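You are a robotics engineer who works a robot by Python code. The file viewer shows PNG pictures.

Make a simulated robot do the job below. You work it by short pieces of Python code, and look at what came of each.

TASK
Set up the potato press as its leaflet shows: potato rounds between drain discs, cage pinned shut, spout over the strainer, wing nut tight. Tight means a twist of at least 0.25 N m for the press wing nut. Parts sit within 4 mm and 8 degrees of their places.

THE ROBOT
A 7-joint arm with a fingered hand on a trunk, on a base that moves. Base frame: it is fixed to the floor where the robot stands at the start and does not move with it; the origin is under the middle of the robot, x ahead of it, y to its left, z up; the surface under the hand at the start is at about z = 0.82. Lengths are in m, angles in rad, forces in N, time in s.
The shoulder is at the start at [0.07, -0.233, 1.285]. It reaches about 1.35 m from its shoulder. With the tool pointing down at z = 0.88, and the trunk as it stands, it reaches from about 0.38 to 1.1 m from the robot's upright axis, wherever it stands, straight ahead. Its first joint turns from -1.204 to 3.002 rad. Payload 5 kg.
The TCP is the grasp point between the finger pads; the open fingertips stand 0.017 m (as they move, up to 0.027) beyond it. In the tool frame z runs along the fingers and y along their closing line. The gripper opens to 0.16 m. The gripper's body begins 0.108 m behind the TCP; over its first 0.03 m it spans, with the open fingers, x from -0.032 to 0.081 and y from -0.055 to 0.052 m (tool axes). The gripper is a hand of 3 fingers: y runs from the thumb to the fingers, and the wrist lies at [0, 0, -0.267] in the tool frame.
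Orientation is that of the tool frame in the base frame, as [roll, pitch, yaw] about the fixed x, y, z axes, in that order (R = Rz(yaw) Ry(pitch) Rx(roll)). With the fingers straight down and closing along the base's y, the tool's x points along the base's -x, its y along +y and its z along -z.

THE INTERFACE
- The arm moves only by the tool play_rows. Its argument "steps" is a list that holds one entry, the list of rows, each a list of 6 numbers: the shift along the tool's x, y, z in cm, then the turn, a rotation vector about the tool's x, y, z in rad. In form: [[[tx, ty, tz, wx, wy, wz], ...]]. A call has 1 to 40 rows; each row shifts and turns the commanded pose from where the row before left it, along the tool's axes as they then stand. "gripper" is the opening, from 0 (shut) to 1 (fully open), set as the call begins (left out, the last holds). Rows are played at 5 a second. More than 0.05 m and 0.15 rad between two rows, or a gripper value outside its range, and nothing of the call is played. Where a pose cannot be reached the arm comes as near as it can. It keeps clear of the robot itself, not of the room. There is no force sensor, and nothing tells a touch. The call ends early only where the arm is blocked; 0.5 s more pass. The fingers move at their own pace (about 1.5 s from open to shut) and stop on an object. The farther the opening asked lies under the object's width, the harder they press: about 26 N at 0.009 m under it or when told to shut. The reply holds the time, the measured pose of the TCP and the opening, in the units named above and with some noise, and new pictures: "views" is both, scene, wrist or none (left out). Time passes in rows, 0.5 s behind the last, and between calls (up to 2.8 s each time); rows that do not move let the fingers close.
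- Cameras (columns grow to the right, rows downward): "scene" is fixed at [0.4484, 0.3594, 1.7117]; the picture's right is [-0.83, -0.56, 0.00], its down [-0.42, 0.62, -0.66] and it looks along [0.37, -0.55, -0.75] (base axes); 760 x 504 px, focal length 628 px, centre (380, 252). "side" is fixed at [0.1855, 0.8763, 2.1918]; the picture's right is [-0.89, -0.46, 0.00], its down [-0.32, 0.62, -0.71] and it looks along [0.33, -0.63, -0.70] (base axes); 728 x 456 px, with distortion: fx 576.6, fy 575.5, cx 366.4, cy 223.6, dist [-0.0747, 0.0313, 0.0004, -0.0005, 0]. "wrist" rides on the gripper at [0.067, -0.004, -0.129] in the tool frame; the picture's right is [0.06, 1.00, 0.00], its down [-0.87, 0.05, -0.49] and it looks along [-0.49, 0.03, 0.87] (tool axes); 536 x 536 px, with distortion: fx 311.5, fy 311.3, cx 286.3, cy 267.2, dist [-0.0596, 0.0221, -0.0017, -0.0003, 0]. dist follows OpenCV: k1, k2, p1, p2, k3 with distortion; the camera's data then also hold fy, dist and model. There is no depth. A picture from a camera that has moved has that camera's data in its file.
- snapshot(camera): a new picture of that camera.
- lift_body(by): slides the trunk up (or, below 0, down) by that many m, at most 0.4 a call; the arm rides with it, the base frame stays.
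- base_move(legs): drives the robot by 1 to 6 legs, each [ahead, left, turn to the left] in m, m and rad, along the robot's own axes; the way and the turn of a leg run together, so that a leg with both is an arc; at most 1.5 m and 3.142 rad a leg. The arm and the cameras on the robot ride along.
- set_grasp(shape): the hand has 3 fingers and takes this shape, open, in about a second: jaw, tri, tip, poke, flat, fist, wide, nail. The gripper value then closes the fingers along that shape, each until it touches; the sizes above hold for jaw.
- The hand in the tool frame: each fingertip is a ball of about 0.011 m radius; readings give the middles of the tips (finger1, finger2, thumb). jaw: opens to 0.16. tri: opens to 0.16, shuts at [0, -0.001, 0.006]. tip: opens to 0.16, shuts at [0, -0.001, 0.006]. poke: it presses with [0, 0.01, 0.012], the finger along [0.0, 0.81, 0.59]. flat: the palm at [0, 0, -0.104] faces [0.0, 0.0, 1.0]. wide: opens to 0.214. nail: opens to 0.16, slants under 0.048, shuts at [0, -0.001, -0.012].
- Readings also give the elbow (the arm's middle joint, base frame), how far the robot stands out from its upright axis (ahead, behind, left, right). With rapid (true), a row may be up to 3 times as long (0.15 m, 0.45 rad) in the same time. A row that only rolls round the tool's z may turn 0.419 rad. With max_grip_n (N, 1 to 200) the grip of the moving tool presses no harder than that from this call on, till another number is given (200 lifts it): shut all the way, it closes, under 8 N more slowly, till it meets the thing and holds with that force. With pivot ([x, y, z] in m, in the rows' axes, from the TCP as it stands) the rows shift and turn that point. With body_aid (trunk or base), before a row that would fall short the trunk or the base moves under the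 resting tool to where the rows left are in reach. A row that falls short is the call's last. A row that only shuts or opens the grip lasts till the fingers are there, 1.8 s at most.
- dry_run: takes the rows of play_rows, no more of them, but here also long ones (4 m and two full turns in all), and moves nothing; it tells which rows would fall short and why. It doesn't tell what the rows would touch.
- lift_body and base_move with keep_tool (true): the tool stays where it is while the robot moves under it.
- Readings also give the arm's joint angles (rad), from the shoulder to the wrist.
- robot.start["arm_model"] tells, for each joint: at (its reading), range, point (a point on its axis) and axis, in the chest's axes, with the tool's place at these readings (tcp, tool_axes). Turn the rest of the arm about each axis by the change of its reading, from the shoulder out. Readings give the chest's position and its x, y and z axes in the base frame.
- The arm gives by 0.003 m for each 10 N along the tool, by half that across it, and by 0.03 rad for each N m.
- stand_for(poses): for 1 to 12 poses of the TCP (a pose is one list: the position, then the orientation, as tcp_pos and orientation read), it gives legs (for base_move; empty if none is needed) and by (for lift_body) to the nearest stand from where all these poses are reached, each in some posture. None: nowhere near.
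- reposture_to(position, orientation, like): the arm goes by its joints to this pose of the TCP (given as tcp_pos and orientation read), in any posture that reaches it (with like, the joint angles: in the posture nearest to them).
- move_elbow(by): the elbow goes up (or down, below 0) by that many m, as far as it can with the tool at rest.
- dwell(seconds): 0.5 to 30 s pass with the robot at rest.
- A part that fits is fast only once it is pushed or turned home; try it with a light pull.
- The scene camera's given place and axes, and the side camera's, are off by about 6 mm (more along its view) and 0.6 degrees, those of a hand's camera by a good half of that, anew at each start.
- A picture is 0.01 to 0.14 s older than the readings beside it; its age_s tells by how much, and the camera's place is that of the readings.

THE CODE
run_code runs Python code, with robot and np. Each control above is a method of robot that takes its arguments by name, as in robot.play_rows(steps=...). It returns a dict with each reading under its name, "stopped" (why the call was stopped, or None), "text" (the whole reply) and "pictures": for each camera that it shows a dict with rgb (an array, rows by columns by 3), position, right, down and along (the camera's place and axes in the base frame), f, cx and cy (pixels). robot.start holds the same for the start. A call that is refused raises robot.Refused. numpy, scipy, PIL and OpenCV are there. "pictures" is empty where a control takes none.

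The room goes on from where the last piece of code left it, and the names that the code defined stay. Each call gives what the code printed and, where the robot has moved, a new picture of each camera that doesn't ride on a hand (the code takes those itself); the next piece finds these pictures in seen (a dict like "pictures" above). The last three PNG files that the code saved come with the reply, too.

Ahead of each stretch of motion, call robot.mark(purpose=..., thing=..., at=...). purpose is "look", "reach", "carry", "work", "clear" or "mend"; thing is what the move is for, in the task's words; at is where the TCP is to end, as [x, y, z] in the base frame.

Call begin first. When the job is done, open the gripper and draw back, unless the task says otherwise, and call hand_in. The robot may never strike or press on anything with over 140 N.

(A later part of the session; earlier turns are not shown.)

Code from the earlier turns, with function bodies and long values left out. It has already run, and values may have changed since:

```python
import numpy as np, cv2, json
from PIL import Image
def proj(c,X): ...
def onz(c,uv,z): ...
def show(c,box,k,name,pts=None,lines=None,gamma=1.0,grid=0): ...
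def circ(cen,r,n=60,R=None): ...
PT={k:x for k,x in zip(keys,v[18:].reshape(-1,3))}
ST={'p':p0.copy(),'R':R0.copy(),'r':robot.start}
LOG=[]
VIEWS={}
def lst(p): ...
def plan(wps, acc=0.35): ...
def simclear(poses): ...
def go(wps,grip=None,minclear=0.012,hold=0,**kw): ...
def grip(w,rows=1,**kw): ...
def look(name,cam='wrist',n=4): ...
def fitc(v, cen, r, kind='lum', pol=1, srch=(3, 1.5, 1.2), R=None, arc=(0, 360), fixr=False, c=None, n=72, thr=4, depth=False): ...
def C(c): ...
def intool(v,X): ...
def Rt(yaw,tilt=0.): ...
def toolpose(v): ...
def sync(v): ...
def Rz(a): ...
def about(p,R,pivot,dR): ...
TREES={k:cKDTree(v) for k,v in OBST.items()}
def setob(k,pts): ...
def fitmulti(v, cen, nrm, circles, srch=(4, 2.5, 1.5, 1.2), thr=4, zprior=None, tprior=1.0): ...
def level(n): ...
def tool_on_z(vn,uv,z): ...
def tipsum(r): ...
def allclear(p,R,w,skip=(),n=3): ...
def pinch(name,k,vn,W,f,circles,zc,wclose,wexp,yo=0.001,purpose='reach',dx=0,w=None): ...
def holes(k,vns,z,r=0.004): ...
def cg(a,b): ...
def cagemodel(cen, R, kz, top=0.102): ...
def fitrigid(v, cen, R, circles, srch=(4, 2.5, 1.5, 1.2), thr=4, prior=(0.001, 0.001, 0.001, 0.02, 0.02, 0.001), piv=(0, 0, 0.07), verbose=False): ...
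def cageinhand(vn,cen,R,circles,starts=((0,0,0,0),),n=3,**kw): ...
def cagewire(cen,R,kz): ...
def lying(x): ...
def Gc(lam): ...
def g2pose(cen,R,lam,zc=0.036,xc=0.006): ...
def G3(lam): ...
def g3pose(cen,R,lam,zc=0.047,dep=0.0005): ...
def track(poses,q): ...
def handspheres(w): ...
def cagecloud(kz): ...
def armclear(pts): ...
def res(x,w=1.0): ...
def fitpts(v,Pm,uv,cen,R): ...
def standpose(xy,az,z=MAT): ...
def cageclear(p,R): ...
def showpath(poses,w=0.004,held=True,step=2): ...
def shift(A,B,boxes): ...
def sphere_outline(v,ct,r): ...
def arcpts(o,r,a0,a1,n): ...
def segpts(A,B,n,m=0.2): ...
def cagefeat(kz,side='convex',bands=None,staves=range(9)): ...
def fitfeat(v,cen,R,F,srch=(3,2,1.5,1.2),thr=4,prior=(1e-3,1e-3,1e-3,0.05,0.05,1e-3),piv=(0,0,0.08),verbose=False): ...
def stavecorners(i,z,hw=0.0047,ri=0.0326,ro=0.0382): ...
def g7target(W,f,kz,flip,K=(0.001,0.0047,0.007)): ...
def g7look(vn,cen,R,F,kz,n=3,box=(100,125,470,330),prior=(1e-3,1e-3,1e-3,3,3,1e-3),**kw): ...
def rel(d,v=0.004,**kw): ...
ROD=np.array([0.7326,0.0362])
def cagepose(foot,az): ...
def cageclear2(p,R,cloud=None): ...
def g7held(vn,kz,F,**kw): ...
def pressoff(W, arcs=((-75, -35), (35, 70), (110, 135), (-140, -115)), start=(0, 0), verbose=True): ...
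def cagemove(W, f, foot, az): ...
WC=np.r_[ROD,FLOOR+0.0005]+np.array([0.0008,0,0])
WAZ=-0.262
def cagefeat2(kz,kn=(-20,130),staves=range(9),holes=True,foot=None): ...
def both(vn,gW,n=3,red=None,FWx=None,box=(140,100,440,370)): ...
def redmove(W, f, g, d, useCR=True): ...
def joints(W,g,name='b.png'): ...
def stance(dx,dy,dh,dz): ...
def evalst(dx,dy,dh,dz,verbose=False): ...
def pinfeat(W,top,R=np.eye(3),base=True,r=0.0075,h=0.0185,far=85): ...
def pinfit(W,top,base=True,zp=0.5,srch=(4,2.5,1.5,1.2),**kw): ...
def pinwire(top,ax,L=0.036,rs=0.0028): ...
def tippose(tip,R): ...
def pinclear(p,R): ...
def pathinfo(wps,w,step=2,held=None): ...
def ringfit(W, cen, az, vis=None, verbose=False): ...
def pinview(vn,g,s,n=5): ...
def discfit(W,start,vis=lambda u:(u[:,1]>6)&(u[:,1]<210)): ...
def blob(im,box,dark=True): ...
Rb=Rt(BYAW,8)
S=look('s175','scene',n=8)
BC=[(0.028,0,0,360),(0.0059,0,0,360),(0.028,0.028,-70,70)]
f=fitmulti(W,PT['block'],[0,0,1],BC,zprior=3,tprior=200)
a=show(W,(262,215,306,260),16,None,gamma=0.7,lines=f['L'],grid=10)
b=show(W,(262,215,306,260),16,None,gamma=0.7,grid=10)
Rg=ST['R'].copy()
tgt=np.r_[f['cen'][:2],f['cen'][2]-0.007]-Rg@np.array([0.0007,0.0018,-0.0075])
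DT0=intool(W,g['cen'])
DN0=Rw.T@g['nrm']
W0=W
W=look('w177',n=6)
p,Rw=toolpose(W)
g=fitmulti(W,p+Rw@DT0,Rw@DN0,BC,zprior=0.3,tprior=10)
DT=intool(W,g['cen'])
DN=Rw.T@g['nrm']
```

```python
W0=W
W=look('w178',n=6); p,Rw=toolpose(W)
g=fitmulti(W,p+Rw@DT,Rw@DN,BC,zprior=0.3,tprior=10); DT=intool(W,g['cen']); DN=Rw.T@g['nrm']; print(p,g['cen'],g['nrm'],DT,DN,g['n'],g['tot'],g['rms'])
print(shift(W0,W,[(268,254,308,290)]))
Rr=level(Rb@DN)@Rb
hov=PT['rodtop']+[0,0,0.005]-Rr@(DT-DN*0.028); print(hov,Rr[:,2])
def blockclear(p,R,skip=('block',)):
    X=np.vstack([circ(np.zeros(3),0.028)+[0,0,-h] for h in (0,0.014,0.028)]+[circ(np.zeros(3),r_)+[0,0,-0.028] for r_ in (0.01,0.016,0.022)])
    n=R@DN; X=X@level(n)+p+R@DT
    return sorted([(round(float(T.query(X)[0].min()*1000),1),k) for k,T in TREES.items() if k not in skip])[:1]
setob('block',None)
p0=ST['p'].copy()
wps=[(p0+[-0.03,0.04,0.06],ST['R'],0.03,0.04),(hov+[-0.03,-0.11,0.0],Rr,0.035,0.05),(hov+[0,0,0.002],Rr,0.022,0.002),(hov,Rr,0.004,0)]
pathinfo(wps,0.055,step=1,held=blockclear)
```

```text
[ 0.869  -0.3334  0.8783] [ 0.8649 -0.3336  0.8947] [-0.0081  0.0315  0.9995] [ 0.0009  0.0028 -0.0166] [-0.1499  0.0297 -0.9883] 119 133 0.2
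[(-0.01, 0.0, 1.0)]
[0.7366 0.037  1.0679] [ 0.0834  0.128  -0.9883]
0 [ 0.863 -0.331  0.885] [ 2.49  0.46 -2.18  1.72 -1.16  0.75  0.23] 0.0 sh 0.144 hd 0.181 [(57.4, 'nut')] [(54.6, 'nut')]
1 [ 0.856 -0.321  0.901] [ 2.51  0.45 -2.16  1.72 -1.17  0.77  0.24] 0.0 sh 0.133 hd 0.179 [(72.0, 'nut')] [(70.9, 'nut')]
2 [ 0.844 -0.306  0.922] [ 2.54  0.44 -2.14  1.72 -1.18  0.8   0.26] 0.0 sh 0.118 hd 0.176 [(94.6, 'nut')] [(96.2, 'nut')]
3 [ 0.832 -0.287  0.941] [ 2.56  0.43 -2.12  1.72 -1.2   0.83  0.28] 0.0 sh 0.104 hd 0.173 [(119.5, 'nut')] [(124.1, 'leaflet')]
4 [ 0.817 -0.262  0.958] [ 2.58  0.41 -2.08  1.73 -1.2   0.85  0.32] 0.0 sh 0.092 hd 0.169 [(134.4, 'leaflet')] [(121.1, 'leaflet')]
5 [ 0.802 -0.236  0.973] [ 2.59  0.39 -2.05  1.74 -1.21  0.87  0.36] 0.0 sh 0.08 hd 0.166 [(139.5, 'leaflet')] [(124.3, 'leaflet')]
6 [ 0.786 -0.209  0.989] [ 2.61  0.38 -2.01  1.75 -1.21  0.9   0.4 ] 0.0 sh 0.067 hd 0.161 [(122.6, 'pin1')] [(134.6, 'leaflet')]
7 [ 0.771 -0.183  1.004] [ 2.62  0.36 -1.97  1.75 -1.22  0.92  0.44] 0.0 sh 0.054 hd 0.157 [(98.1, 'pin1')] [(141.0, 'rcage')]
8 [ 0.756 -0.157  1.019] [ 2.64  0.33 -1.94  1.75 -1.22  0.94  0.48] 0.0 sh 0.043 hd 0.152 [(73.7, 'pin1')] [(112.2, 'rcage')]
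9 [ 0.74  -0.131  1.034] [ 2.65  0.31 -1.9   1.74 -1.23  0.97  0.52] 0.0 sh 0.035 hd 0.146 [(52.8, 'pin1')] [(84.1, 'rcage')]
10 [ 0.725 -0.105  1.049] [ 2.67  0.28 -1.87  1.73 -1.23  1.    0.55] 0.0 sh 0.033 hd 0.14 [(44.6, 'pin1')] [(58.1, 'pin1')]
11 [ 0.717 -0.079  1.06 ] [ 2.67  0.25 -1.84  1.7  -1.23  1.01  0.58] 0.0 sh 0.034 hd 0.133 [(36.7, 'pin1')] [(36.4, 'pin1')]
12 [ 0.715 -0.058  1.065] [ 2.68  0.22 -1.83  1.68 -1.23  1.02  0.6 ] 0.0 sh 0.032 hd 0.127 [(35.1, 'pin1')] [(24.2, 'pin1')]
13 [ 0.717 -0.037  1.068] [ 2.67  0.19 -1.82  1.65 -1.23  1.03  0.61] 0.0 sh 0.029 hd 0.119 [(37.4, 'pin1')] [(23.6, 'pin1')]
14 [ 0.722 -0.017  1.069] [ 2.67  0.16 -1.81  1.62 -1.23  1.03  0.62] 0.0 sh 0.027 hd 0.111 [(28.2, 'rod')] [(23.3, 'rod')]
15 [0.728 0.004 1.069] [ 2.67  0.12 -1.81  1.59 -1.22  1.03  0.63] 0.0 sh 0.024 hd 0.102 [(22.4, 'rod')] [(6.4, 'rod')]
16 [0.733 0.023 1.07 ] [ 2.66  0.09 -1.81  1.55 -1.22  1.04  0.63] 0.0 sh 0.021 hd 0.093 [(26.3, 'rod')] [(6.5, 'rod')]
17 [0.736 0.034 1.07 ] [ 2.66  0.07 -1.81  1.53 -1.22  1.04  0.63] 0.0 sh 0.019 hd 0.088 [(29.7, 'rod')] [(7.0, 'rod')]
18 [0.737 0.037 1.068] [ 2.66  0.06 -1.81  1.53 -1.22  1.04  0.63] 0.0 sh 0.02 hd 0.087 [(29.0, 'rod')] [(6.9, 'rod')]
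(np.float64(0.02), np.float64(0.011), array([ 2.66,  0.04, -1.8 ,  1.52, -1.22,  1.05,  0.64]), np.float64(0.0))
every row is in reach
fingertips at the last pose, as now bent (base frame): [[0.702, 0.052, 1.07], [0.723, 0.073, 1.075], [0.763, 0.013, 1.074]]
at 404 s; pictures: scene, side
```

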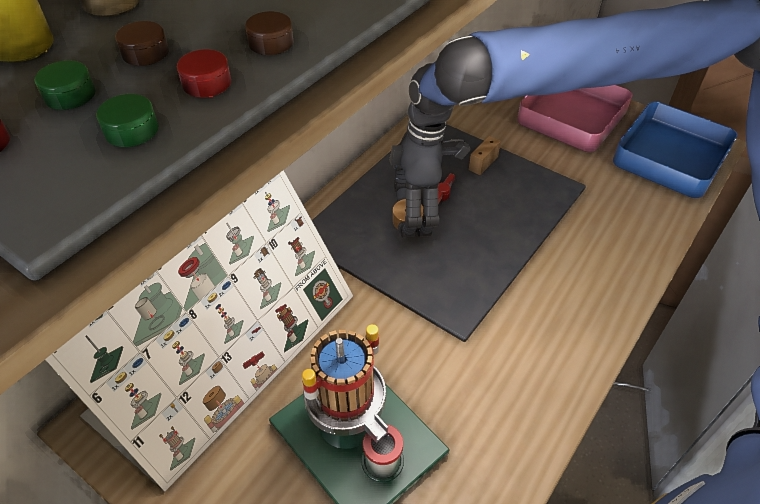

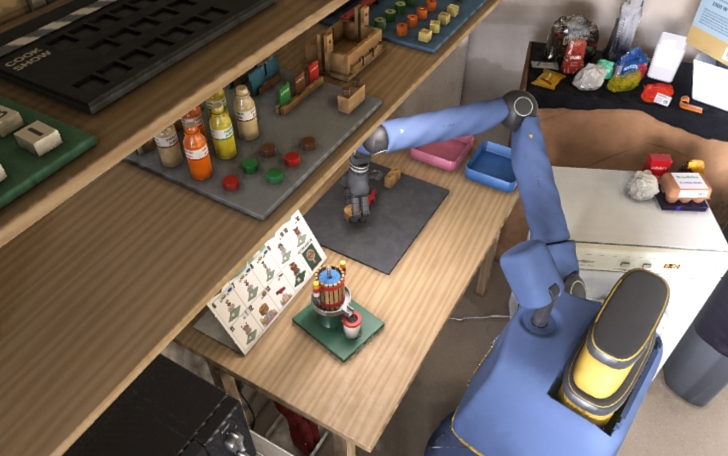

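```python
Rb2=Rt(0.65,8); Rr=level(Rb2@DN)@Rb2
hov=PT['rodtop']+[0,0,0.0055]-Rr@(DT-DN*0.028); print(hov,Rr[:,2])
for z in (1.03,1.027): print(z,allclear(np.r_[hov[:2],z],Rr,0.054,n=4),allclear(np.r_[hov[:2],z],Rr,0.062,n=4))
wps=[(p0+[-0.03,0.04,0.06],ST['R'],0.03,0.04),(hov+[-0.03,-0.11,0.002],Rr,0.035,0.05),(hov+[0,0,0.002],Rr,0.022,0.002),(hov,Rr,0.004,0)]
go(wps,hold=1)
W=look('w179',n=6); p,Rw=toolpose(W)
g=fitmulti(W,p+Rw@DT,Rw@DN,BC,zprior=0.3,tprior=10); print(p,g['cen'],g['nrm'],intool(W,g['cen']),Rw.T@g['nrm'],g['n'],g['tot'],g['rms'])
show(W,(150,60,430,370),3,'a.png',gamma=0.7,lines=g['L'],grid=20)
S=look('s179','scene',n=8); show(S,(295,285,405,435),7,'b.png',gamma=0.8,grid=10)
```

```text
[0.7366 0.0364 1.0684] [ 0.1016  0.1142 -0.9883]
1.03 [(4.9, 'wcage'), (5.8, 'rcage'), (6.6, 'pin2'), (17.0, 'stack')] [(-0.1, 'wcage'), (0.1, 'rcage'), (5.3, 'pin2'), (13.4, 'stack')]
1.027 [(1.9, 'wcage'), (2.8, 'rcage'), (5.6, 'pin2'), (14.1, 'stack')] [(-2.8, 'rcage'), (-2.7, 'wcage'), (5.4, 'pin2'), (10.9, 'stack')]
19 rows; clear (np.float64(0.023), np.float64(0.013), array([ 2.66,  0.04, -1.79,  1.52, -1.25,  1.03,  0.78]), np.float64(0.0))
t 409.1 tcp [0.7368 0.0357 1.0668] err mm [ 0.2 -0.7 -1.6] rot [-4. -2. -1.] w 0.0545 stop None
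   q [2.658, 0.04, -1.787, 1.52, -1.255, 1.016, 0.775] elb [0.4314, -0.3631, 1.3463] chest z 0.854 shelf 0.024 tips [[0.0149, 0.0361, -0.0059], [-0.0147, 0.0362, -0.0059], [-0.0001, -0.0348, -0.0093]]
[0.736  0.0372 1.0661] [0.7318 0.0369 1.0829] [-0.0234 -0.0012  0.9997] [ 0.001   0.0028 -0.0171] [-0.1284  0.0408 -0.9909] 123 135 0.2
at 409 s; pictures: scene, side, a.png, b.png
```

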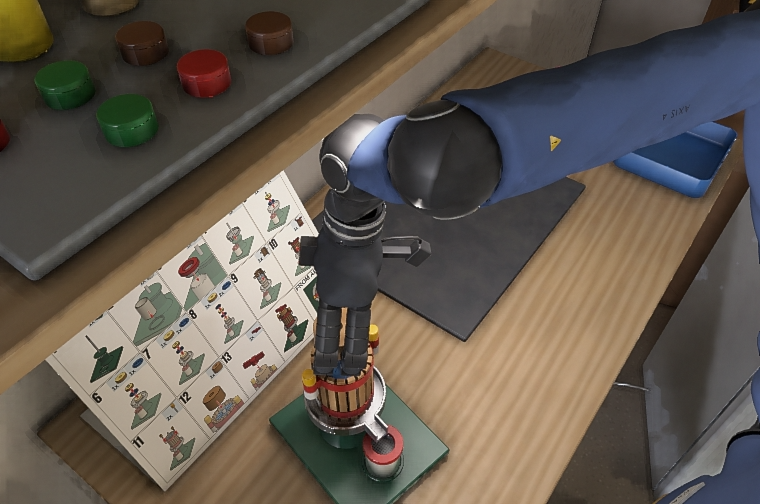

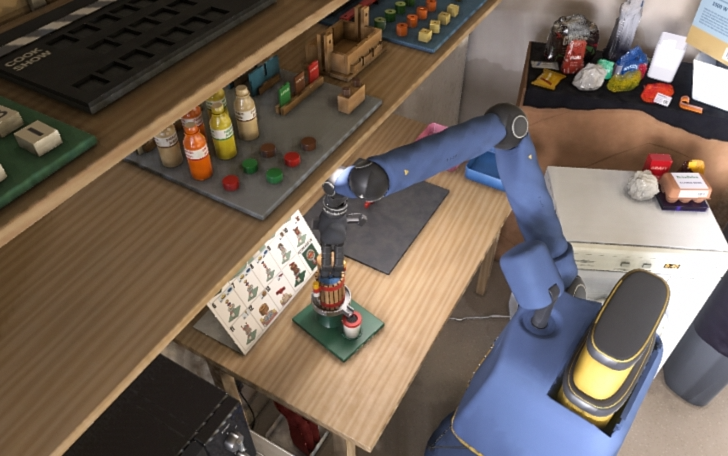

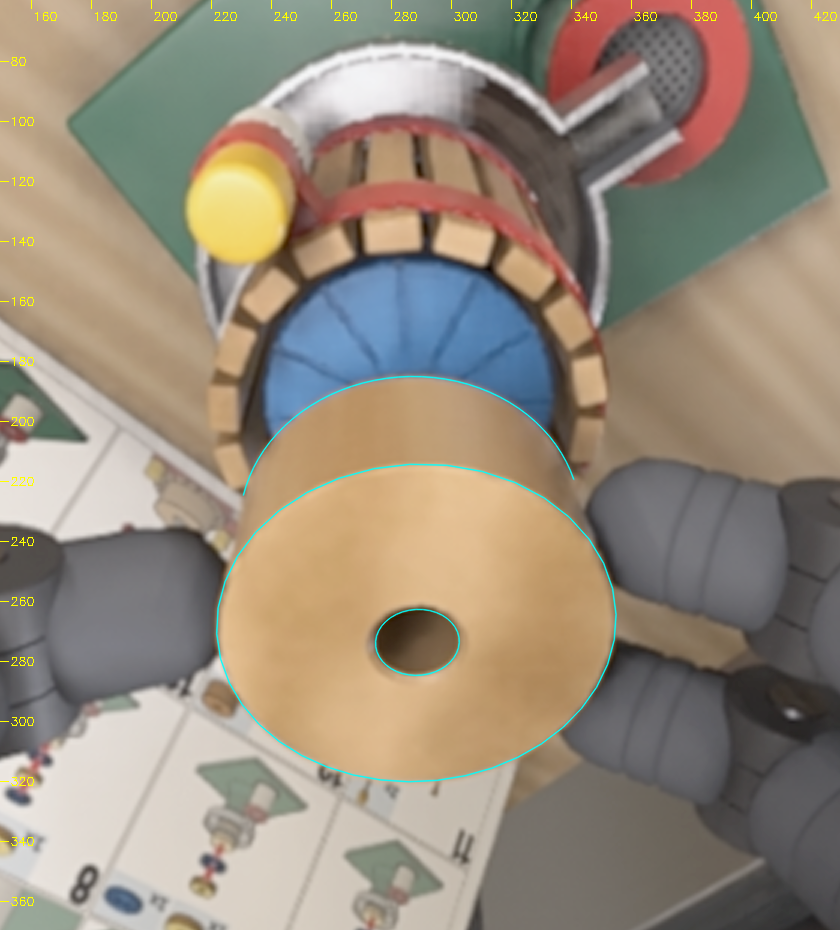

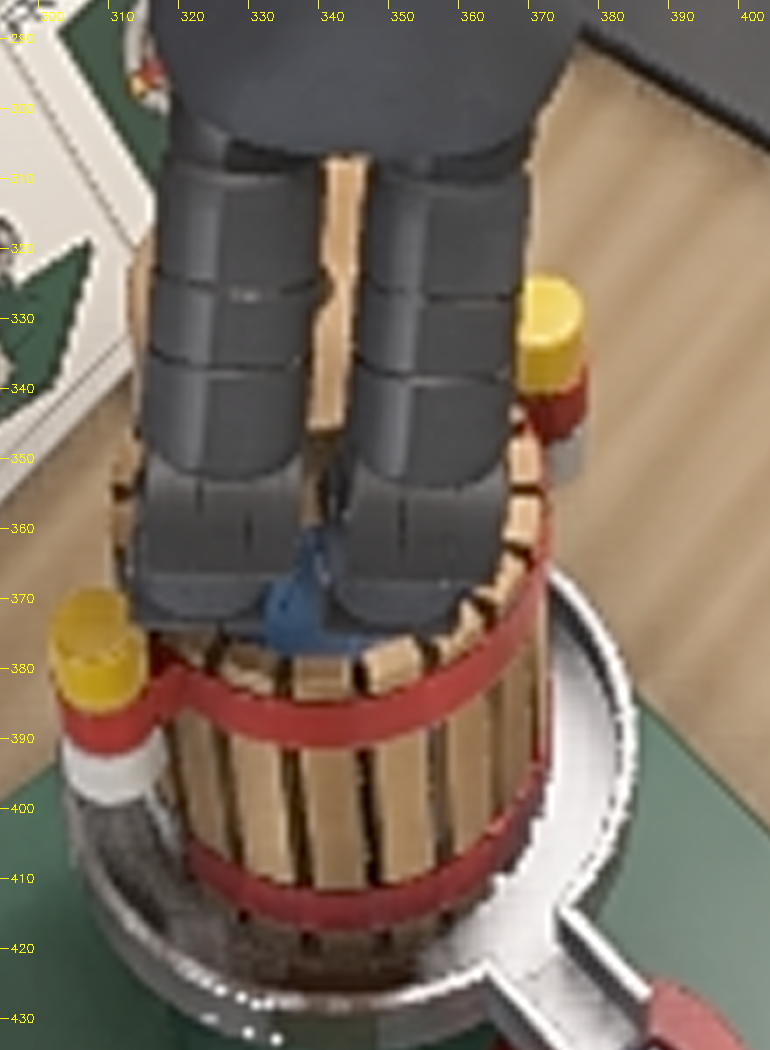

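```python
gr=ringfit(W,WC,WAZ); print(gr['cen'],gr['R'][:,2],gr['rms'],gr['n'],gr['tot'])
for vn in ('w166','w169','w171','w173'):
    V=VIEWS[vn]; g2=ringfit(V,WC,WAZ); print(vn,g2['cen'],g2['R'][:,2],g2['rms'],g2['n'],g2['tot'],proj(C(V),PT['rodtop']))
```

```text
[0.7312 0.0349 0.9206] [0.0002 0.     1.    ] 0.5 55 216
w166 [0.7308 0.0347 0.9191] [ 0.0004 -0.0002  1.    ] 0.22 104 216 [[268.8582 330.2629]]
w169 [0.7316 0.0342 0.9188] [0.0001 0.001  1.    ] 0.27 116 216 [[284.3443 343.9482]]
w171 [0.731  0.0359 0.9175] [-0.0001  0.0007  1.    ] 0.18 140 216 [[278.6484 385.1256]]
w173 [0.7315 0.0355 0.9179] [-0.0027 -0.0001  1.    ] 0.21 141 216 [[233.1844 368.5486]]
at 409 s; pictures: none, as the robot has not moved
```

```python
def ringL(V,g): 
    c=C(V); return [proj(c,x) for x in cagewire(g['cen'],g['R'],0.080)+cagewire(g['cen'],g['R']@Rz(np.pi),0.097) if len(x)>2 and x[:,2].min()>1.008]
vis=lambda u:(u[:,1]<205).all() and (np.abs(u[:,0]-287)>45).any() or (u[:,1]<180).all()
best=None
for d in ([0,0,0],[0.002,0,0],[-0.002,0,0],[0,0.002,0],[0,-0.002,0]):
    gr=ringfit(W,WC+d,WAZ,vis); print(gr['cen'],np.arctan2(gr['R'][1,0],gr['R'][0,0]).round(3),gr['rms'],gr['n'],gr['tot'])
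    if best is None or gr['n']>best['n']: best=gr
gr=best
c=C(W); ims=[show(W,(205,65,365,230),5,'a.png',gamma=0.8,lines=ringL(W,gr))]
ims=[]
for vn in ('w166','w171','w173'):
    V=VIEWS[vn]; g2=ringfit(V,WC,WAZ); cc=C(V); top=g2['cen']+[0,0,1.0513-0.9175]
    u,v=proj(cc,top)[0]
    ims.append(show(V,(round(u)-25,round(v)-50,round(u)+25,round(v)+20),8,None,gamma=0.8,lines=[proj(cc,circ(top,0.004)),proj(cc,circ(top-[0,0,0.001],0.005)),proj(cc,circ(top-[0,0,0.025],0.005))],grid=10))
Image.fromarray(np.hstack(ims)).save('b.png')
```

```text
[0.7307 0.0348 0.9223] -0.254 0.49 45 100
[0.7369 0.0373 0.9096] -0.275 0.42 44 94
[0.7299 0.035  0.9171] -0.26 0.19 102 108
[0.7363 0.0394 0.9093] -0.289 0.42 38 98
[0.7314 0.0343 0.9193] -0.225 0.36 39 108
at 409 s; pictures: a.png, b.png
```

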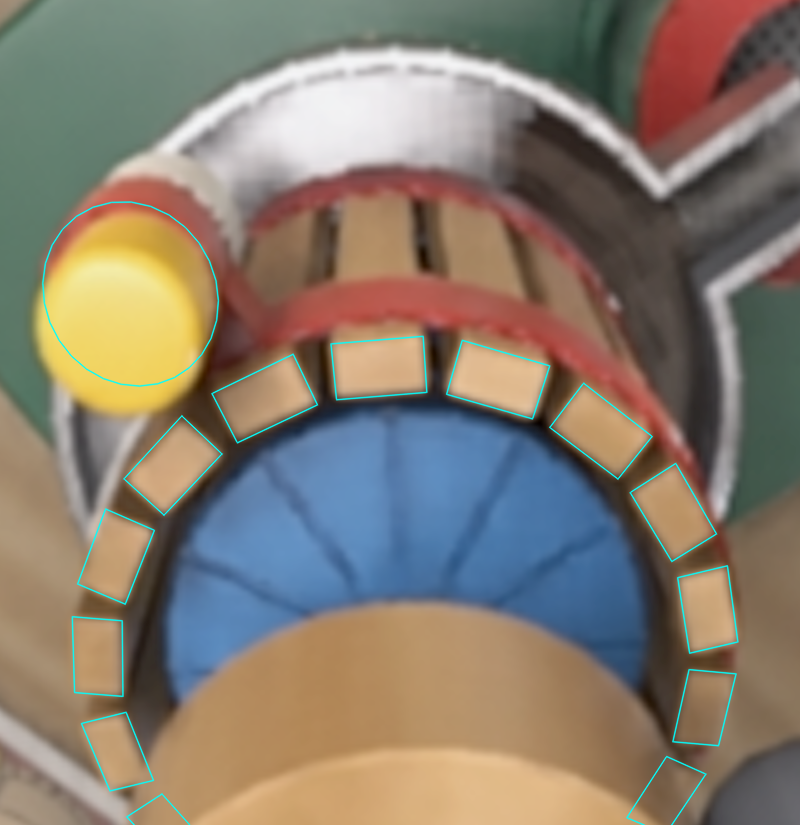

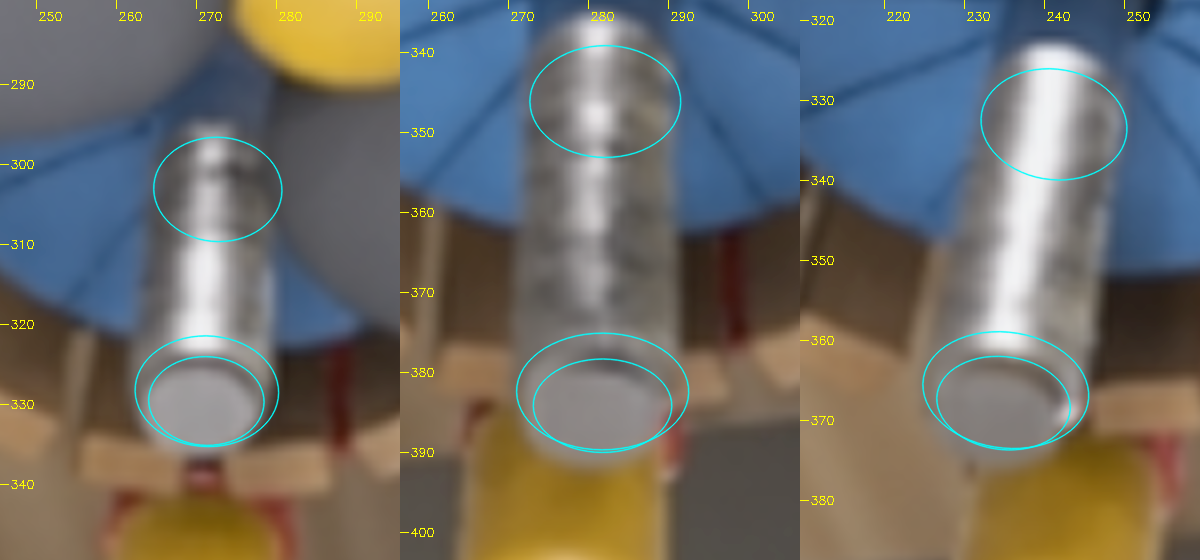

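```python
print(ST['r']['clock'],ST['r']['tcp_pos'],ST['r']['width'])
W=look('w180',n=6); p,Rw=toolpose(W)
g=fitmulti(W,p+Rw@DT,Rw@DN,BC,zprior=0.05,tprior=3); DT=intool(W,g['cen']); DN=Rw.T@g['nrm']
gr=ringfit(W,gr['cen'],-0.26,vis)
tip=gr['cen']+[0.0005,0.0003,0.1343]; hb=g['cen']-g['nrm']*0.028
print('block',g['cen'],g['nrm'],g['n'],g['tot'],'ring',gr['cen'],gr['n'],gr['tot'],'tip-hb',((tip-hb)*1000).round(1))
d=tip-hb
p1,R1=about(ST['p'],ST['R'],ST['p']+ST['R']@(DT-DN*0.028),level(g['nrm'])); print(p1-ST['p'])
print(simclear(plan([(p1+[d[0],d[1],0],R1,0.002,0)])))
```

```text
409.1 [0.7368, 0.0357, 1.0668] 0.0545
block [0.7318 0.0369 1.0829] [-0.0231 -0.0011  0.9997] 124 135 ring [0.7299 0.035  0.9171] 106 110 tip-hb [-2.  -1.7 -3.5]
[ 0.0003  0.     -0.0001]
(np.float64(0.019), np.float64(0.009), array([ 2.66,  0.04, -1.79,  1.51, -1.26,  1.04,  0.76]), np.float64(0.0))
at 409 s; pictures: none, as the robot has not moved
```

```python
W0=W; dxy=np.array([d[0],d[1],0])
robot.mark(purpose='carry',thing='wooden press block',at=lst(np.r_[(p1+dxy)[:2],1.03]))
go([(ST['p']+dxy+[0,0,-0.0005],ST['R'],0.0015,0.0003),(p1+dxy+[0,0,-0.0105],R1,0.003,0)])
W=look('w181',n=6); p,Rw=toolpose(W)
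g=fitmulti(W,p+Rw@DT,Rw@DN,BC,zprior=0.05,tprior=3); print(intool(W,g['cen']),Rw.T@g['nrm'],'was',DT,DN)
gr=ringfit(W,gr['cen'],-0.26,vis)
tip=gr['cen']+[0.0005,0.0003,0.1343]; hb=g['cen']-g['nrm']*0.028
print('block',g['cen'],g['nrm'],g['n'],g['tot'],'ring',gr['cen'],gr['n'],gr['tot'],'tip-hb',((tip-hb)*1000).round(1),shift(W0,W,[(268,254,308,290)]))
show(W,(190,90,390,340),4,'a.png',gamma=0.8,lines=g['L']+ringL(W,gr),grid=20)
```

```text
5 rows; clear (np.float64(0.023), np.float64(0.013), array([ 2.64,  0.05, -1.78,  1.53, -1.25,  1.02,  0.78]), np.float64(0.0))
t 410.5 tcp [0.7376 0.0376 1.0564] err mm [ 2.7  2.9 -1.4] rot [-5.  1.  1.] w 0.0545 stop None
   q [2.644, 0.037, -1.789, 1.524, -1.258, 1.026, 0.773] elb [0.437, -0.3621, 1.3443] chest z 0.854 shelf 0.025 tips [[0.0149, 0.0361, -0.0059], [-0.0147, 0.0362, -0.0059], [-0.0001, -0.0348, -0.0093]]
[ 0.001   0.0028 -0.0171] [-0.1285  0.0394 -0.9909] was [ 0.001   0.0028 -0.0171] [-0.1287  0.0407 -0.9908]
block [0.7331 0.037  1.073 ] [0.0012 0.0025 1.    ] 129 139 ring [0.7316 0.0359 0.9174] 95 98 tip-hb [-0.9 -0.7  6.7] [(0.04, 0.01, 1.0)]
at 410 s; pictures: scene, side, a.png
```

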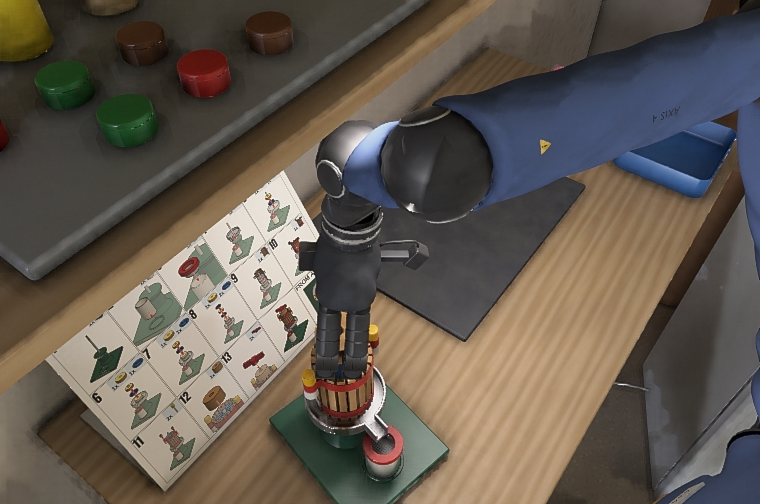

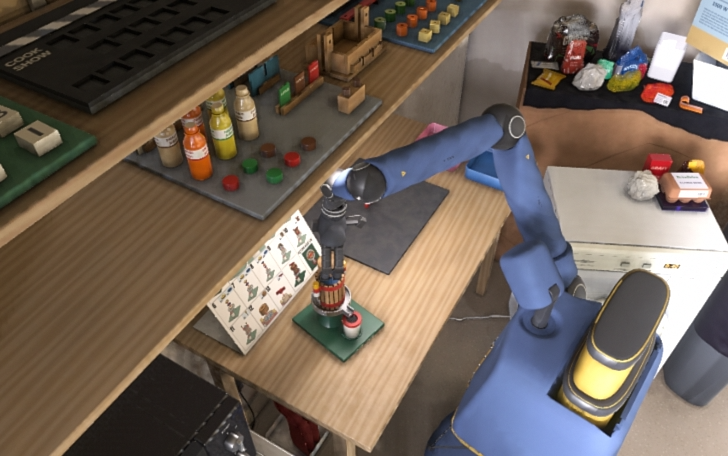

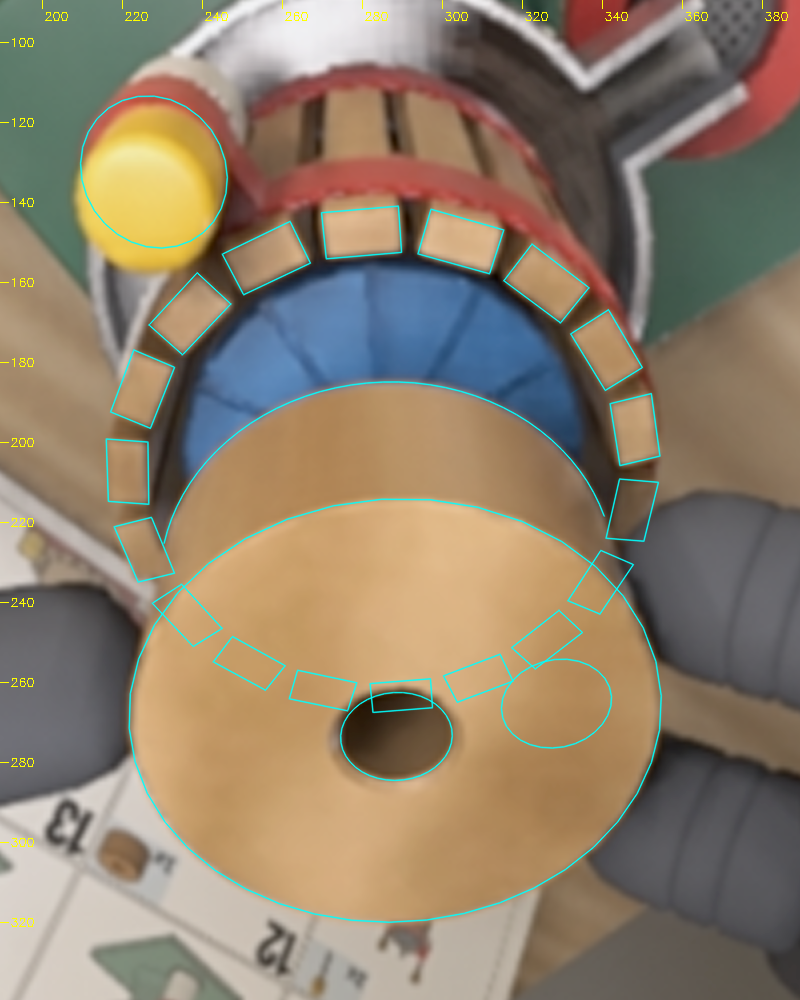

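```python
W0=W; p,Rw=toolpose(W); dz=1.0275-p[2]; print(dz)
go([(ST['p']+[-0.0008,-0.0006,dz],ST['R'],0.006,0)])
W=look('w182',n=6); p,Rw=toolpose(W)
g=fitmulti(W,p+Rw@DT,Rw@DN,[BC[0],BC[2]],zprior=0.05,tprior=3); print(intool(W,g['cen']),Rw.T@g['nrm'],'was',DT,DN)
gr=ringfit(W,gr['cen'],-0.26,lambda u:(u[:,1]<225).all())
tip=gr['cen']+[0.0005,0.0003,0.1343]; hb=g['cen']-g['nrm']*0.028
print('block',g['cen'],g['nrm'],g['n'],g['tot'],'ring',gr['cen'],gr['n'],gr['tot'],'tip-hb',((tip-hb)*1000).round(1),shift(W0,W,[(215,280,260,325),(320,280,360,325)]))
show(W,(190,110,390,340),4,'a.png',gamma=0.8,grid=20)
```

```text
-0.028627637932659766
5 rows; clear (np.float64(0.029), np.float64(0.019), array([ 2.6 ,  0.07, -1.75,  1.59, -1.23,  0.96,  0.84]), np.float64(0.0))
t 411.7 tcp [0.7363 0.0357 1.0274] err mm [ 2.2  1.6 -1.8] rot [-7.  3.  1.] w 0.0545 stop None
   q [2.599, 0.056, -1.759, 1.581, -1.239, 0.965, 0.829] elb [0.4556, -0.3748, 1.3353] chest z 0.854 shelf 0.045 tips [[0.0149, 0.0361, -0.0059], [-0.0147, 0.0362, -0.0059], [-0.0001, -0.0348, -0.0093]]
[ 0.001   0.0028 -0.017 ] [-0.1256  0.0388 -0.9913] was [ 0.001   0.0028 -0.0171] [-0.1287  0.0407 -0.9908]
block [0.7335 0.0358 1.0429] [-0.0001 -0.0006  1.    ] 108 113 ring [0.732  0.0353 0.9159] 80 86 tip-hb [-1.  -0.3 35.4] [None, (0.82, -1.54, 0.82)]
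at 412 s; pictures: scene, side, a.png
```

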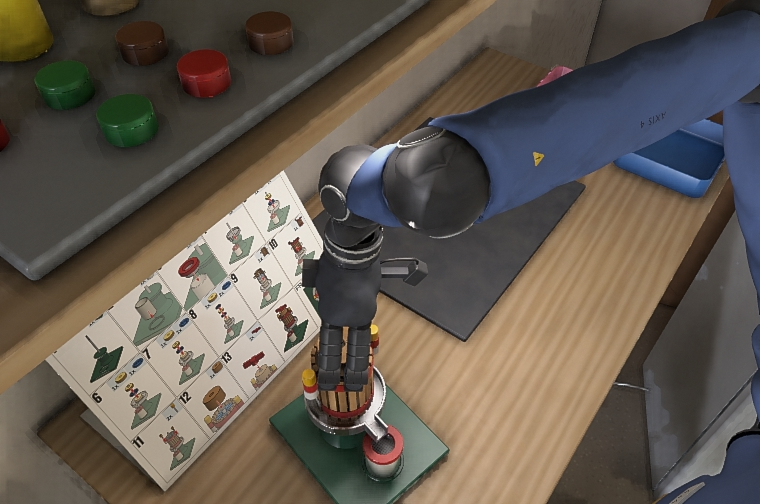

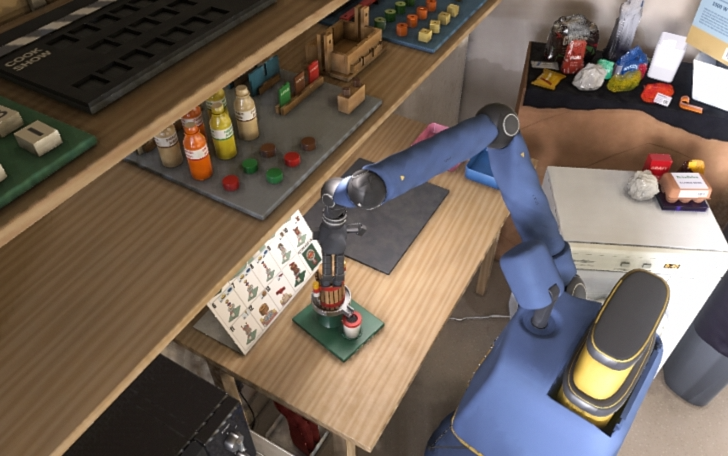

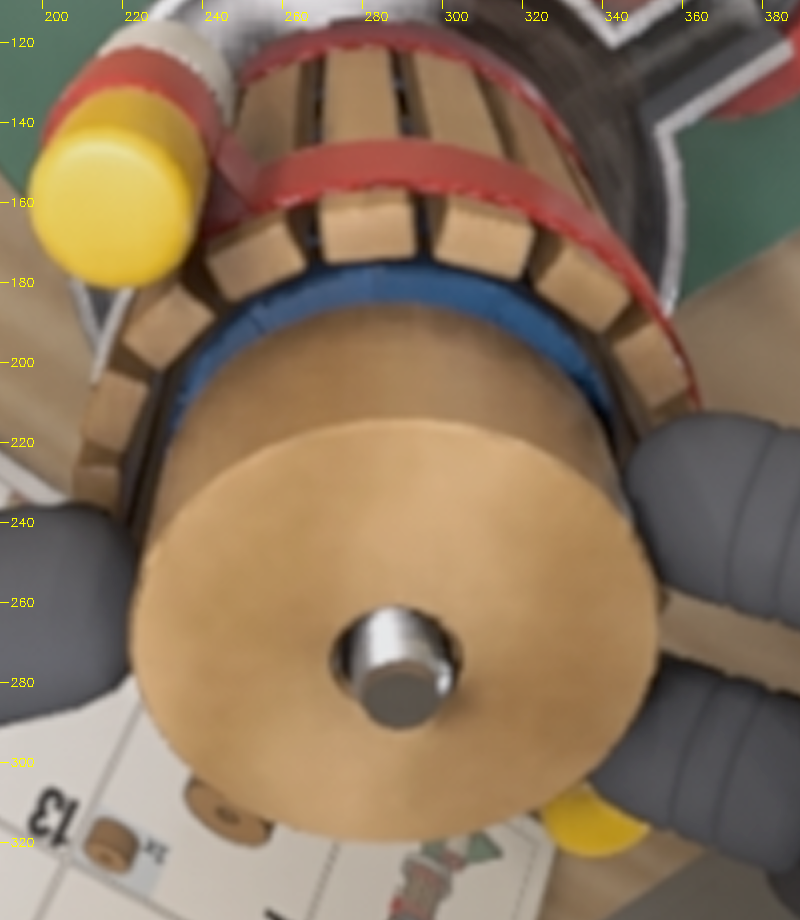

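```python
W0=W
robot.mark(purpose='clear',thing='wooden press block',at=lst(ST['p']+[0,0,0.006]))
go([(ST['p']+[0,0,0.006],ST['R'],0.006,0)],grip=0.062,hold=2,max_grip_n=20)
W=look('w183',n=6); p,Rw=toolpose(W)
gr=ringfit(W,gr['cen'],-0.26,lambda u:(u[:,1]<215).all())
g=fitmulti(W,gr['cen']+[0.0005,0.0003,1.036-0.9175],[0,0,1],[BC[0]],zprior=0.01,tprior=100)
print('block',g['cen'],g['nrm'],g['n'],g['tot'],'ring',gr['cen'],gr['n'],gr['tot'],'top over ring base',g['cen']-gr['cen'])
show(W,(190,110,390,340),4,'a.png',gamma=0.8,grid=20,lines=g['L'])
L=[]
for k,V in VIEWS.items():
    if V['name']!='wrist': continue
    cc=C(V); x=PT['nut']-cc['position']; u=proj(cc,PT['nut'])[0]
    if x@cc['along']>0.05 and 40<u[0]<500 and 20<u[1]<440 and np.linalg.norm(x)<0.3: L.append((k,round(float(np.linalg.norm(x)),3),u.round(),round(float(np.degrees(np.arccos(-x[2]/np.linalg.norm(x)))))))
print(L)
```

```text
1 rows; clear (np.float64(0.04), np.float64(0.03), array([ 2.6 ,  0.06, -1.75,  1.58, -1.24,  0.97,  0.83]), np.float64(0.0))
t 412.8 tcp [0.7364 0.0363 1.0317] err mm [ 2.3  2.2 -3.5] rot [-7.  3.  1.] w 0.0607 stop None
   q [2.608, 0.052, -1.763, 1.569, -1.246, 0.976, 0.817] elb [0.4548, -0.3729, 1.3386] chest z 0.854 shelf 0.043 tips [[0.0143, 0.0398, -0.0017], [-0.0152, 0.0394, -0.001], [-0.0002, -0.0402, -0.0032]]
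block [0.7317 0.0352 1.0391] [ 0.0068 -0.0134  0.9999] 19 24 ring [0.7317 0.036  0.9175] 82 86 top over ring base [ 0.     -0.0007  0.1216]
[('w9', 0.221, array([431., 281.]), 40), ('w10', 0.191, array([456., 318.]), 47), ('w67', 0.268, array([456., 389.]), 57), ('w68', 0.247, array([488., 435.]), 63), ('w69', 0.255, array([478., 417.]), 61), ('w70', 0.255, array([478., 417.]), 61), ('w108', 0.298, array([ 76., 414.]), 69), ('w109', 0.298, array([ 76., 415.]), 69), ('w131', 0.252, array([422., 114.]), 22), ('w132', 0.225, array([435., 106.]), 23), ('w133', 0.225, array([437., 106.]), 24), ('w134', 0.224, array([437., 106.]), 24), ('w135', 0.235, array([430., 109.]), 23), ('w144', 0.257, array([266., 348.]), 44), ('w145', 0.232, array([265., 381.]), 50), ('w146', 0.231, array([263., 383.]), 50), ('w147', 0.265, array([265., 336.]), 42), ('w148', 0.217, array([352., 221.]), 24), ('w158', 0.289, array([268., 389.]), 51), ('w159', 0.266, array([262., 421.]), 56), ('w160', 0.267, array([262., 421.]), 56), ('w161', 0.267, array([262., 421.]), 56), ('w162', 0.266, array([263., 422.]), 56), ('w163', 0.268, array([263., 419.]), 56), ('w164', 0.269, array([263., 421.]), 56), ('w165', 0.296, array([266., 374.]), 48), ('w175', 0.17, array([97., 20.]), 26)]
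at 413 s; pictures: scene, side, a.png
```

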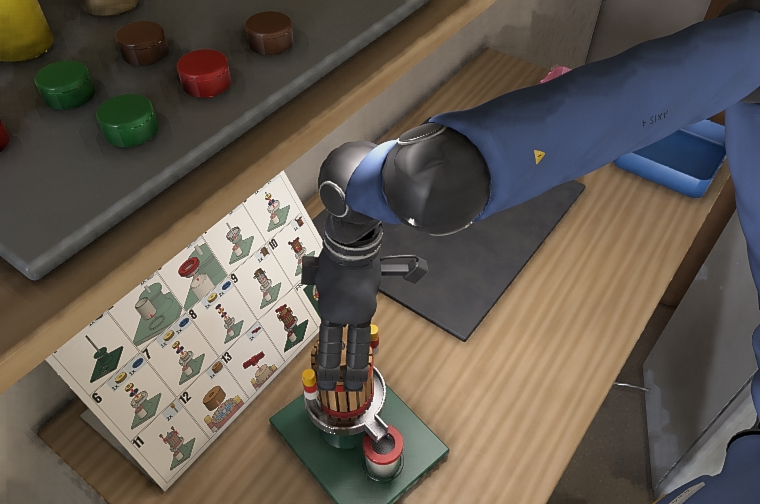

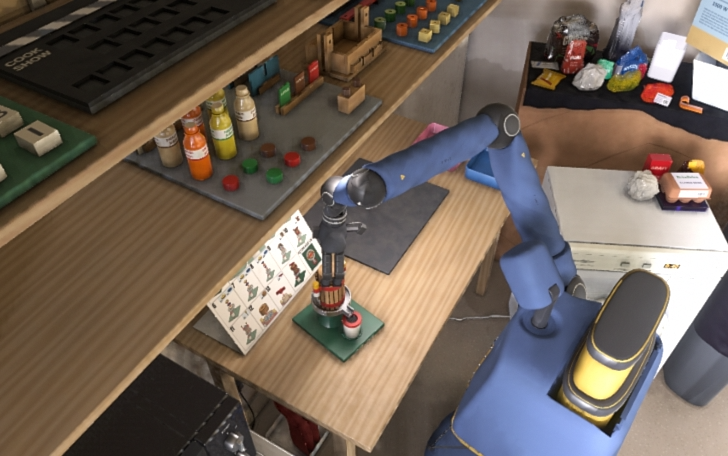

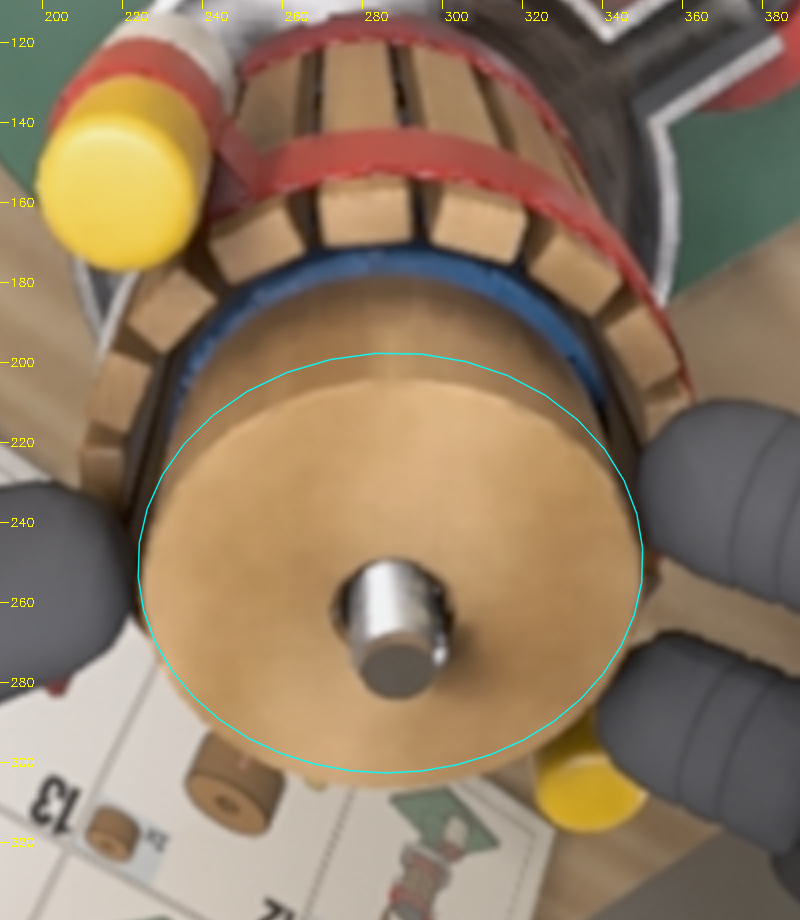

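```python
c=C(W)
st=onz(c,(287.3,262.5),1.039); print(st)
g=fitmulti(W,st,[0,0,1],[BC[0],BC[2]],srch=(5,3,2,1.5,1.2),zprior=0.01,tprior=3)
print('block',g['cen'],g['nrm'],g['n'],g['tot'],'rel ring',g['cen']-gr['cen'])
dd=discfit(W,gr['cen']+[0.0005,0.0003,0.0905],vis=lambda u:(u[:,1]>6)&(u[:,1]<212)); print(dd['cen']-gr['cen'],dd['n'],dd['tot'])
V=VIEWS['w179']; g9=ringfit(V,np.array([0.7299,0.035,0.9171]),-0.26,vis); d9=discfit(V,g9['cen']+[0.0005,0.0003,0.0905],vis=lambda u:(u[:,1]>6)&(u[:,1]<200)); print(d9['cen']-g9['cen'],d9['n'],d9['tot'])
g9b=fitc(V,g9['cen']+[0.0005,0.0003,0.0905],0.029,'b',pol=1,srch=(4,2,1.5),arc=(120,310)); print(g9b and (g9b['cen'],g9b['r'],g9b['n']))
show(W,(205,140,375,320),6,'a.png',gamma=0.8,grid=20,lines=g['L']+[proj(c,circ(dd['cen'],0.0288))])
S=look('s183','scene',n=8); show(S,(295,285,405,435),7,'b.png',gamma=0.8,grid=10)
```

```text
[0.7343 0.0374 1.039 ]
block [0.7335 0.037  1.0395] [0.0048 0.003  1.    ] 102 112 rel ring [0.0018 0.0011 0.122 ]
[0.0014 0.0013 0.0841] 15 30
[-0.0004 -0.0002  0.0884] 20 39
Traceback (most recent call last):
  File "code252", line 7, in <module>
    g9b=fitc(V,g9['cen']+[0.0005,0.0003,0.0905],0.029,'b',pol=1,srch=(4,2,1.5),arc=(120,310)); print(g9b and (g9b['cen'],g9b['r'],g9b['n']))
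  File "code24", line 28, in fitc
    E,N,ok,gm=edgepts(c,img,cen,r,R,pol,sr,ang,thr)
              ~~~~~~~^^^^^^^^^^^^^^^^^^^^^^^^^^^^^^
  File "code24", line 18, in edgepts
    pr=map_coordinates(img,[Pp[...,1],Pp[...,0]],order=3,mode='nearest')
RuntimeError: input and output rank must be > 0
at 413 s; pictures: none, as the robot has not moved
```

```python
ims=[]
for k in ('w9','w10','w68','w132','w145','w148','w159','w175'):
    V=VIEWS[k]; cc=C(V); u,v=proj(cc,PT['nut']-[0,0,0.008])[0].round().astype(int); dist=np.linalg.norm(PT['nut']-cc['position']); h=int(round(0.062*311/dist))
    im=show(V,(u-h,v-h,u+h,v+h),3,None,gamma=0.7); im=cv2.resize(im,(400,400),interpolation=cv2.INTER_CUBIC); cv2.putText(im,k,(5,15),0,0.6,(255,255,0),1); ims.append(im)
Image.fromarray(np.vstack([np.hstack(ims[:4]),np.hstack(ims[4:])])).save('a.png')
S=look('s183','scene',n=8); show(S,(295,285,405,435),7,'b.png',gamma=0.8,grid=10)
```

```text
at 413 s; pictures: a.png, b.png
```

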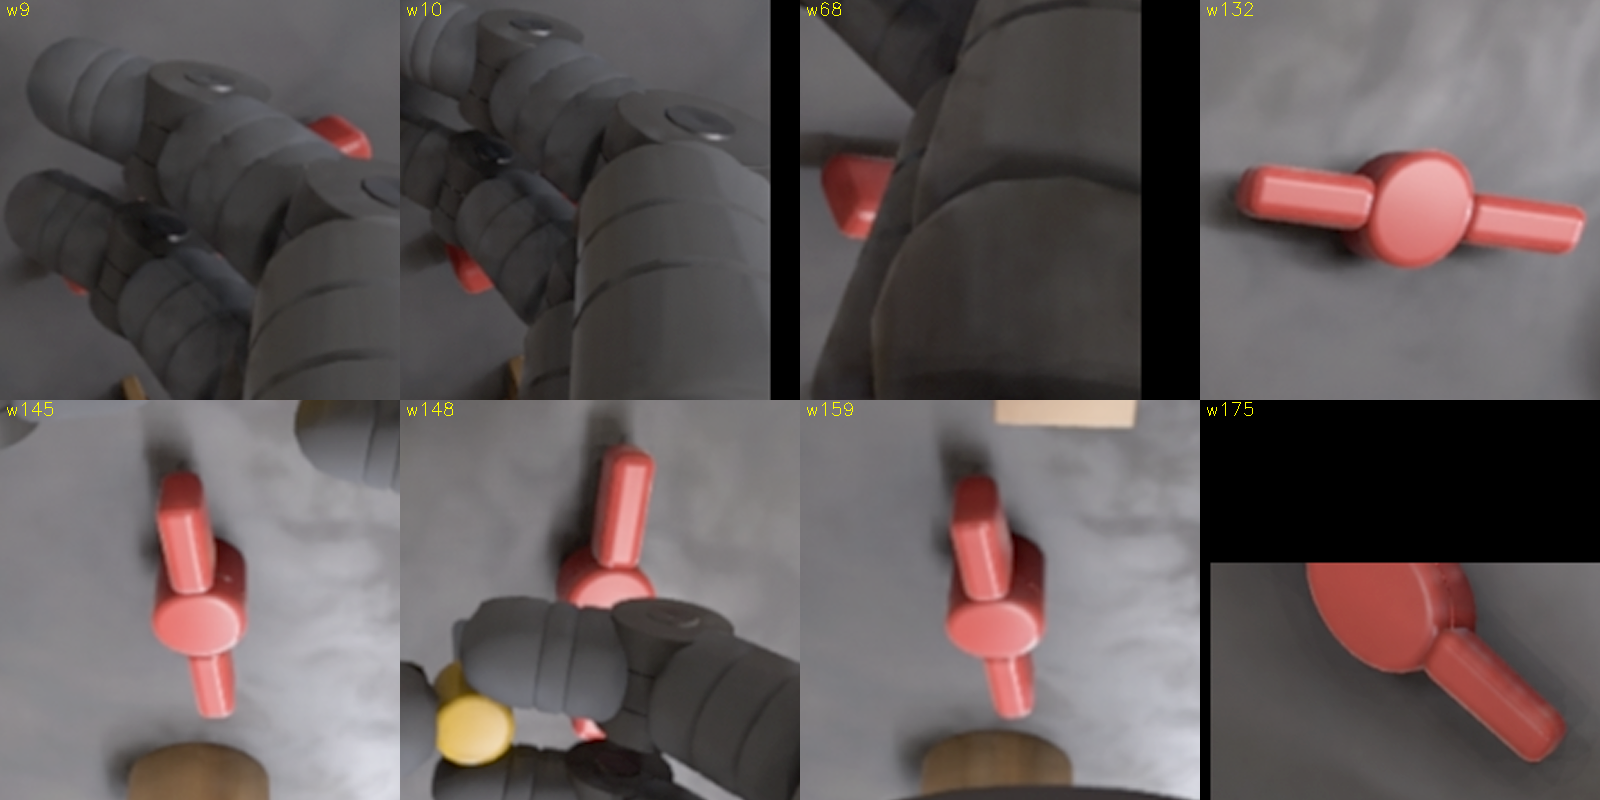

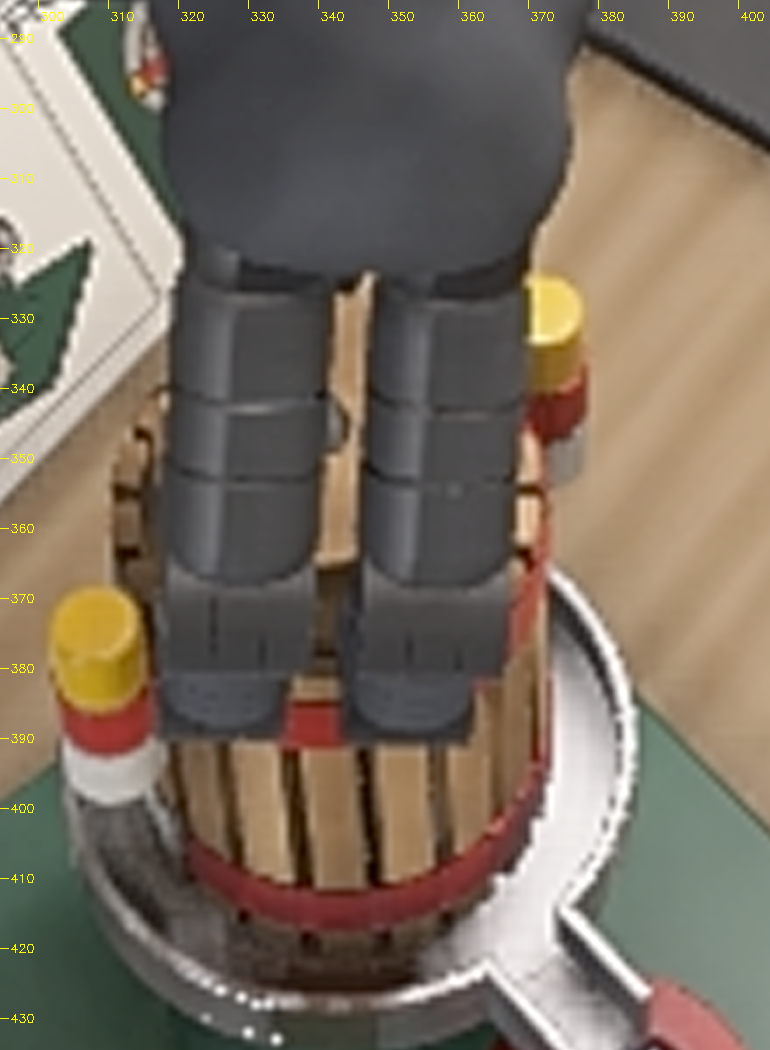

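```python
def px(k,x,y,col,row):
    V=VIEWS[k]; cc=C(V); u,v=proj(cc,PT['nut']-[0,0,0.008])[0].round().astype(int); dist=np.linalg.norm(PT['nut']-cc['position']); h=int(round(0.062*311/dist))
    return (u-h+(x-400*col+0.5)*2*h/400-0.5, v-h+(y-400*row+0.5)*2*h/400-0.5)
for nm,obs in dict(top=[('w132',1422,210,3,0),('w145',199,625,0,1),('w159',994,627,2,1)],
                   endS=[('w145',181,518,0,1),('w159',977,526,2,1),('w148',631,462,1,1)],
                   endN=[('w145',217,713,0,1),('w159',1016,713,2,1),('w175',1546,748,3,1)]).items():
    for k,x,y,cl,rw in obs: print(nm,k,np.round(px(k,x,y,cl,rw),1),onz(C(VIEWS[k]),px(k,x,y,cl,rw),0.8533))
for x,y in ((1264,187),(1578,233)): print('w132',onz(C(VIEWS['w132']),px('w132',x,y,3,0),0.8533))
```

```text
top w132 [439.2 110. ] [ 0.8625 -0.454   0.8533]
top w145 [265.3 382.1] [ 0.861  -0.456   0.8533]
top w159 [260.5 421.4] [ 0.8621 -0.4573  0.8533]
endS w145 [257.8 337.7] [ 0.8642 -0.4976  0.8533]
endS w159 [254.4 385. ] [ 0.8645 -0.4991  0.8533]
endS w148 [363.5 154.3] [ 0.8642 -0.5002  0.8533]
endN w145 [272.8 418.6] [ 0.8568 -0.4139  0.8533]
endN w159 [268.4 452.4] [ 0.8573 -0.4141  0.8533]
endN w175 [189.3 104.4] [ 0.857  -0.4138  0.8533]
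w132 [ 0.8659 -0.496   0.8533]
w132 [ 0.8588 -0.4106  0.8533]
at 413 s; pictures: none, as the robot has not moved
```

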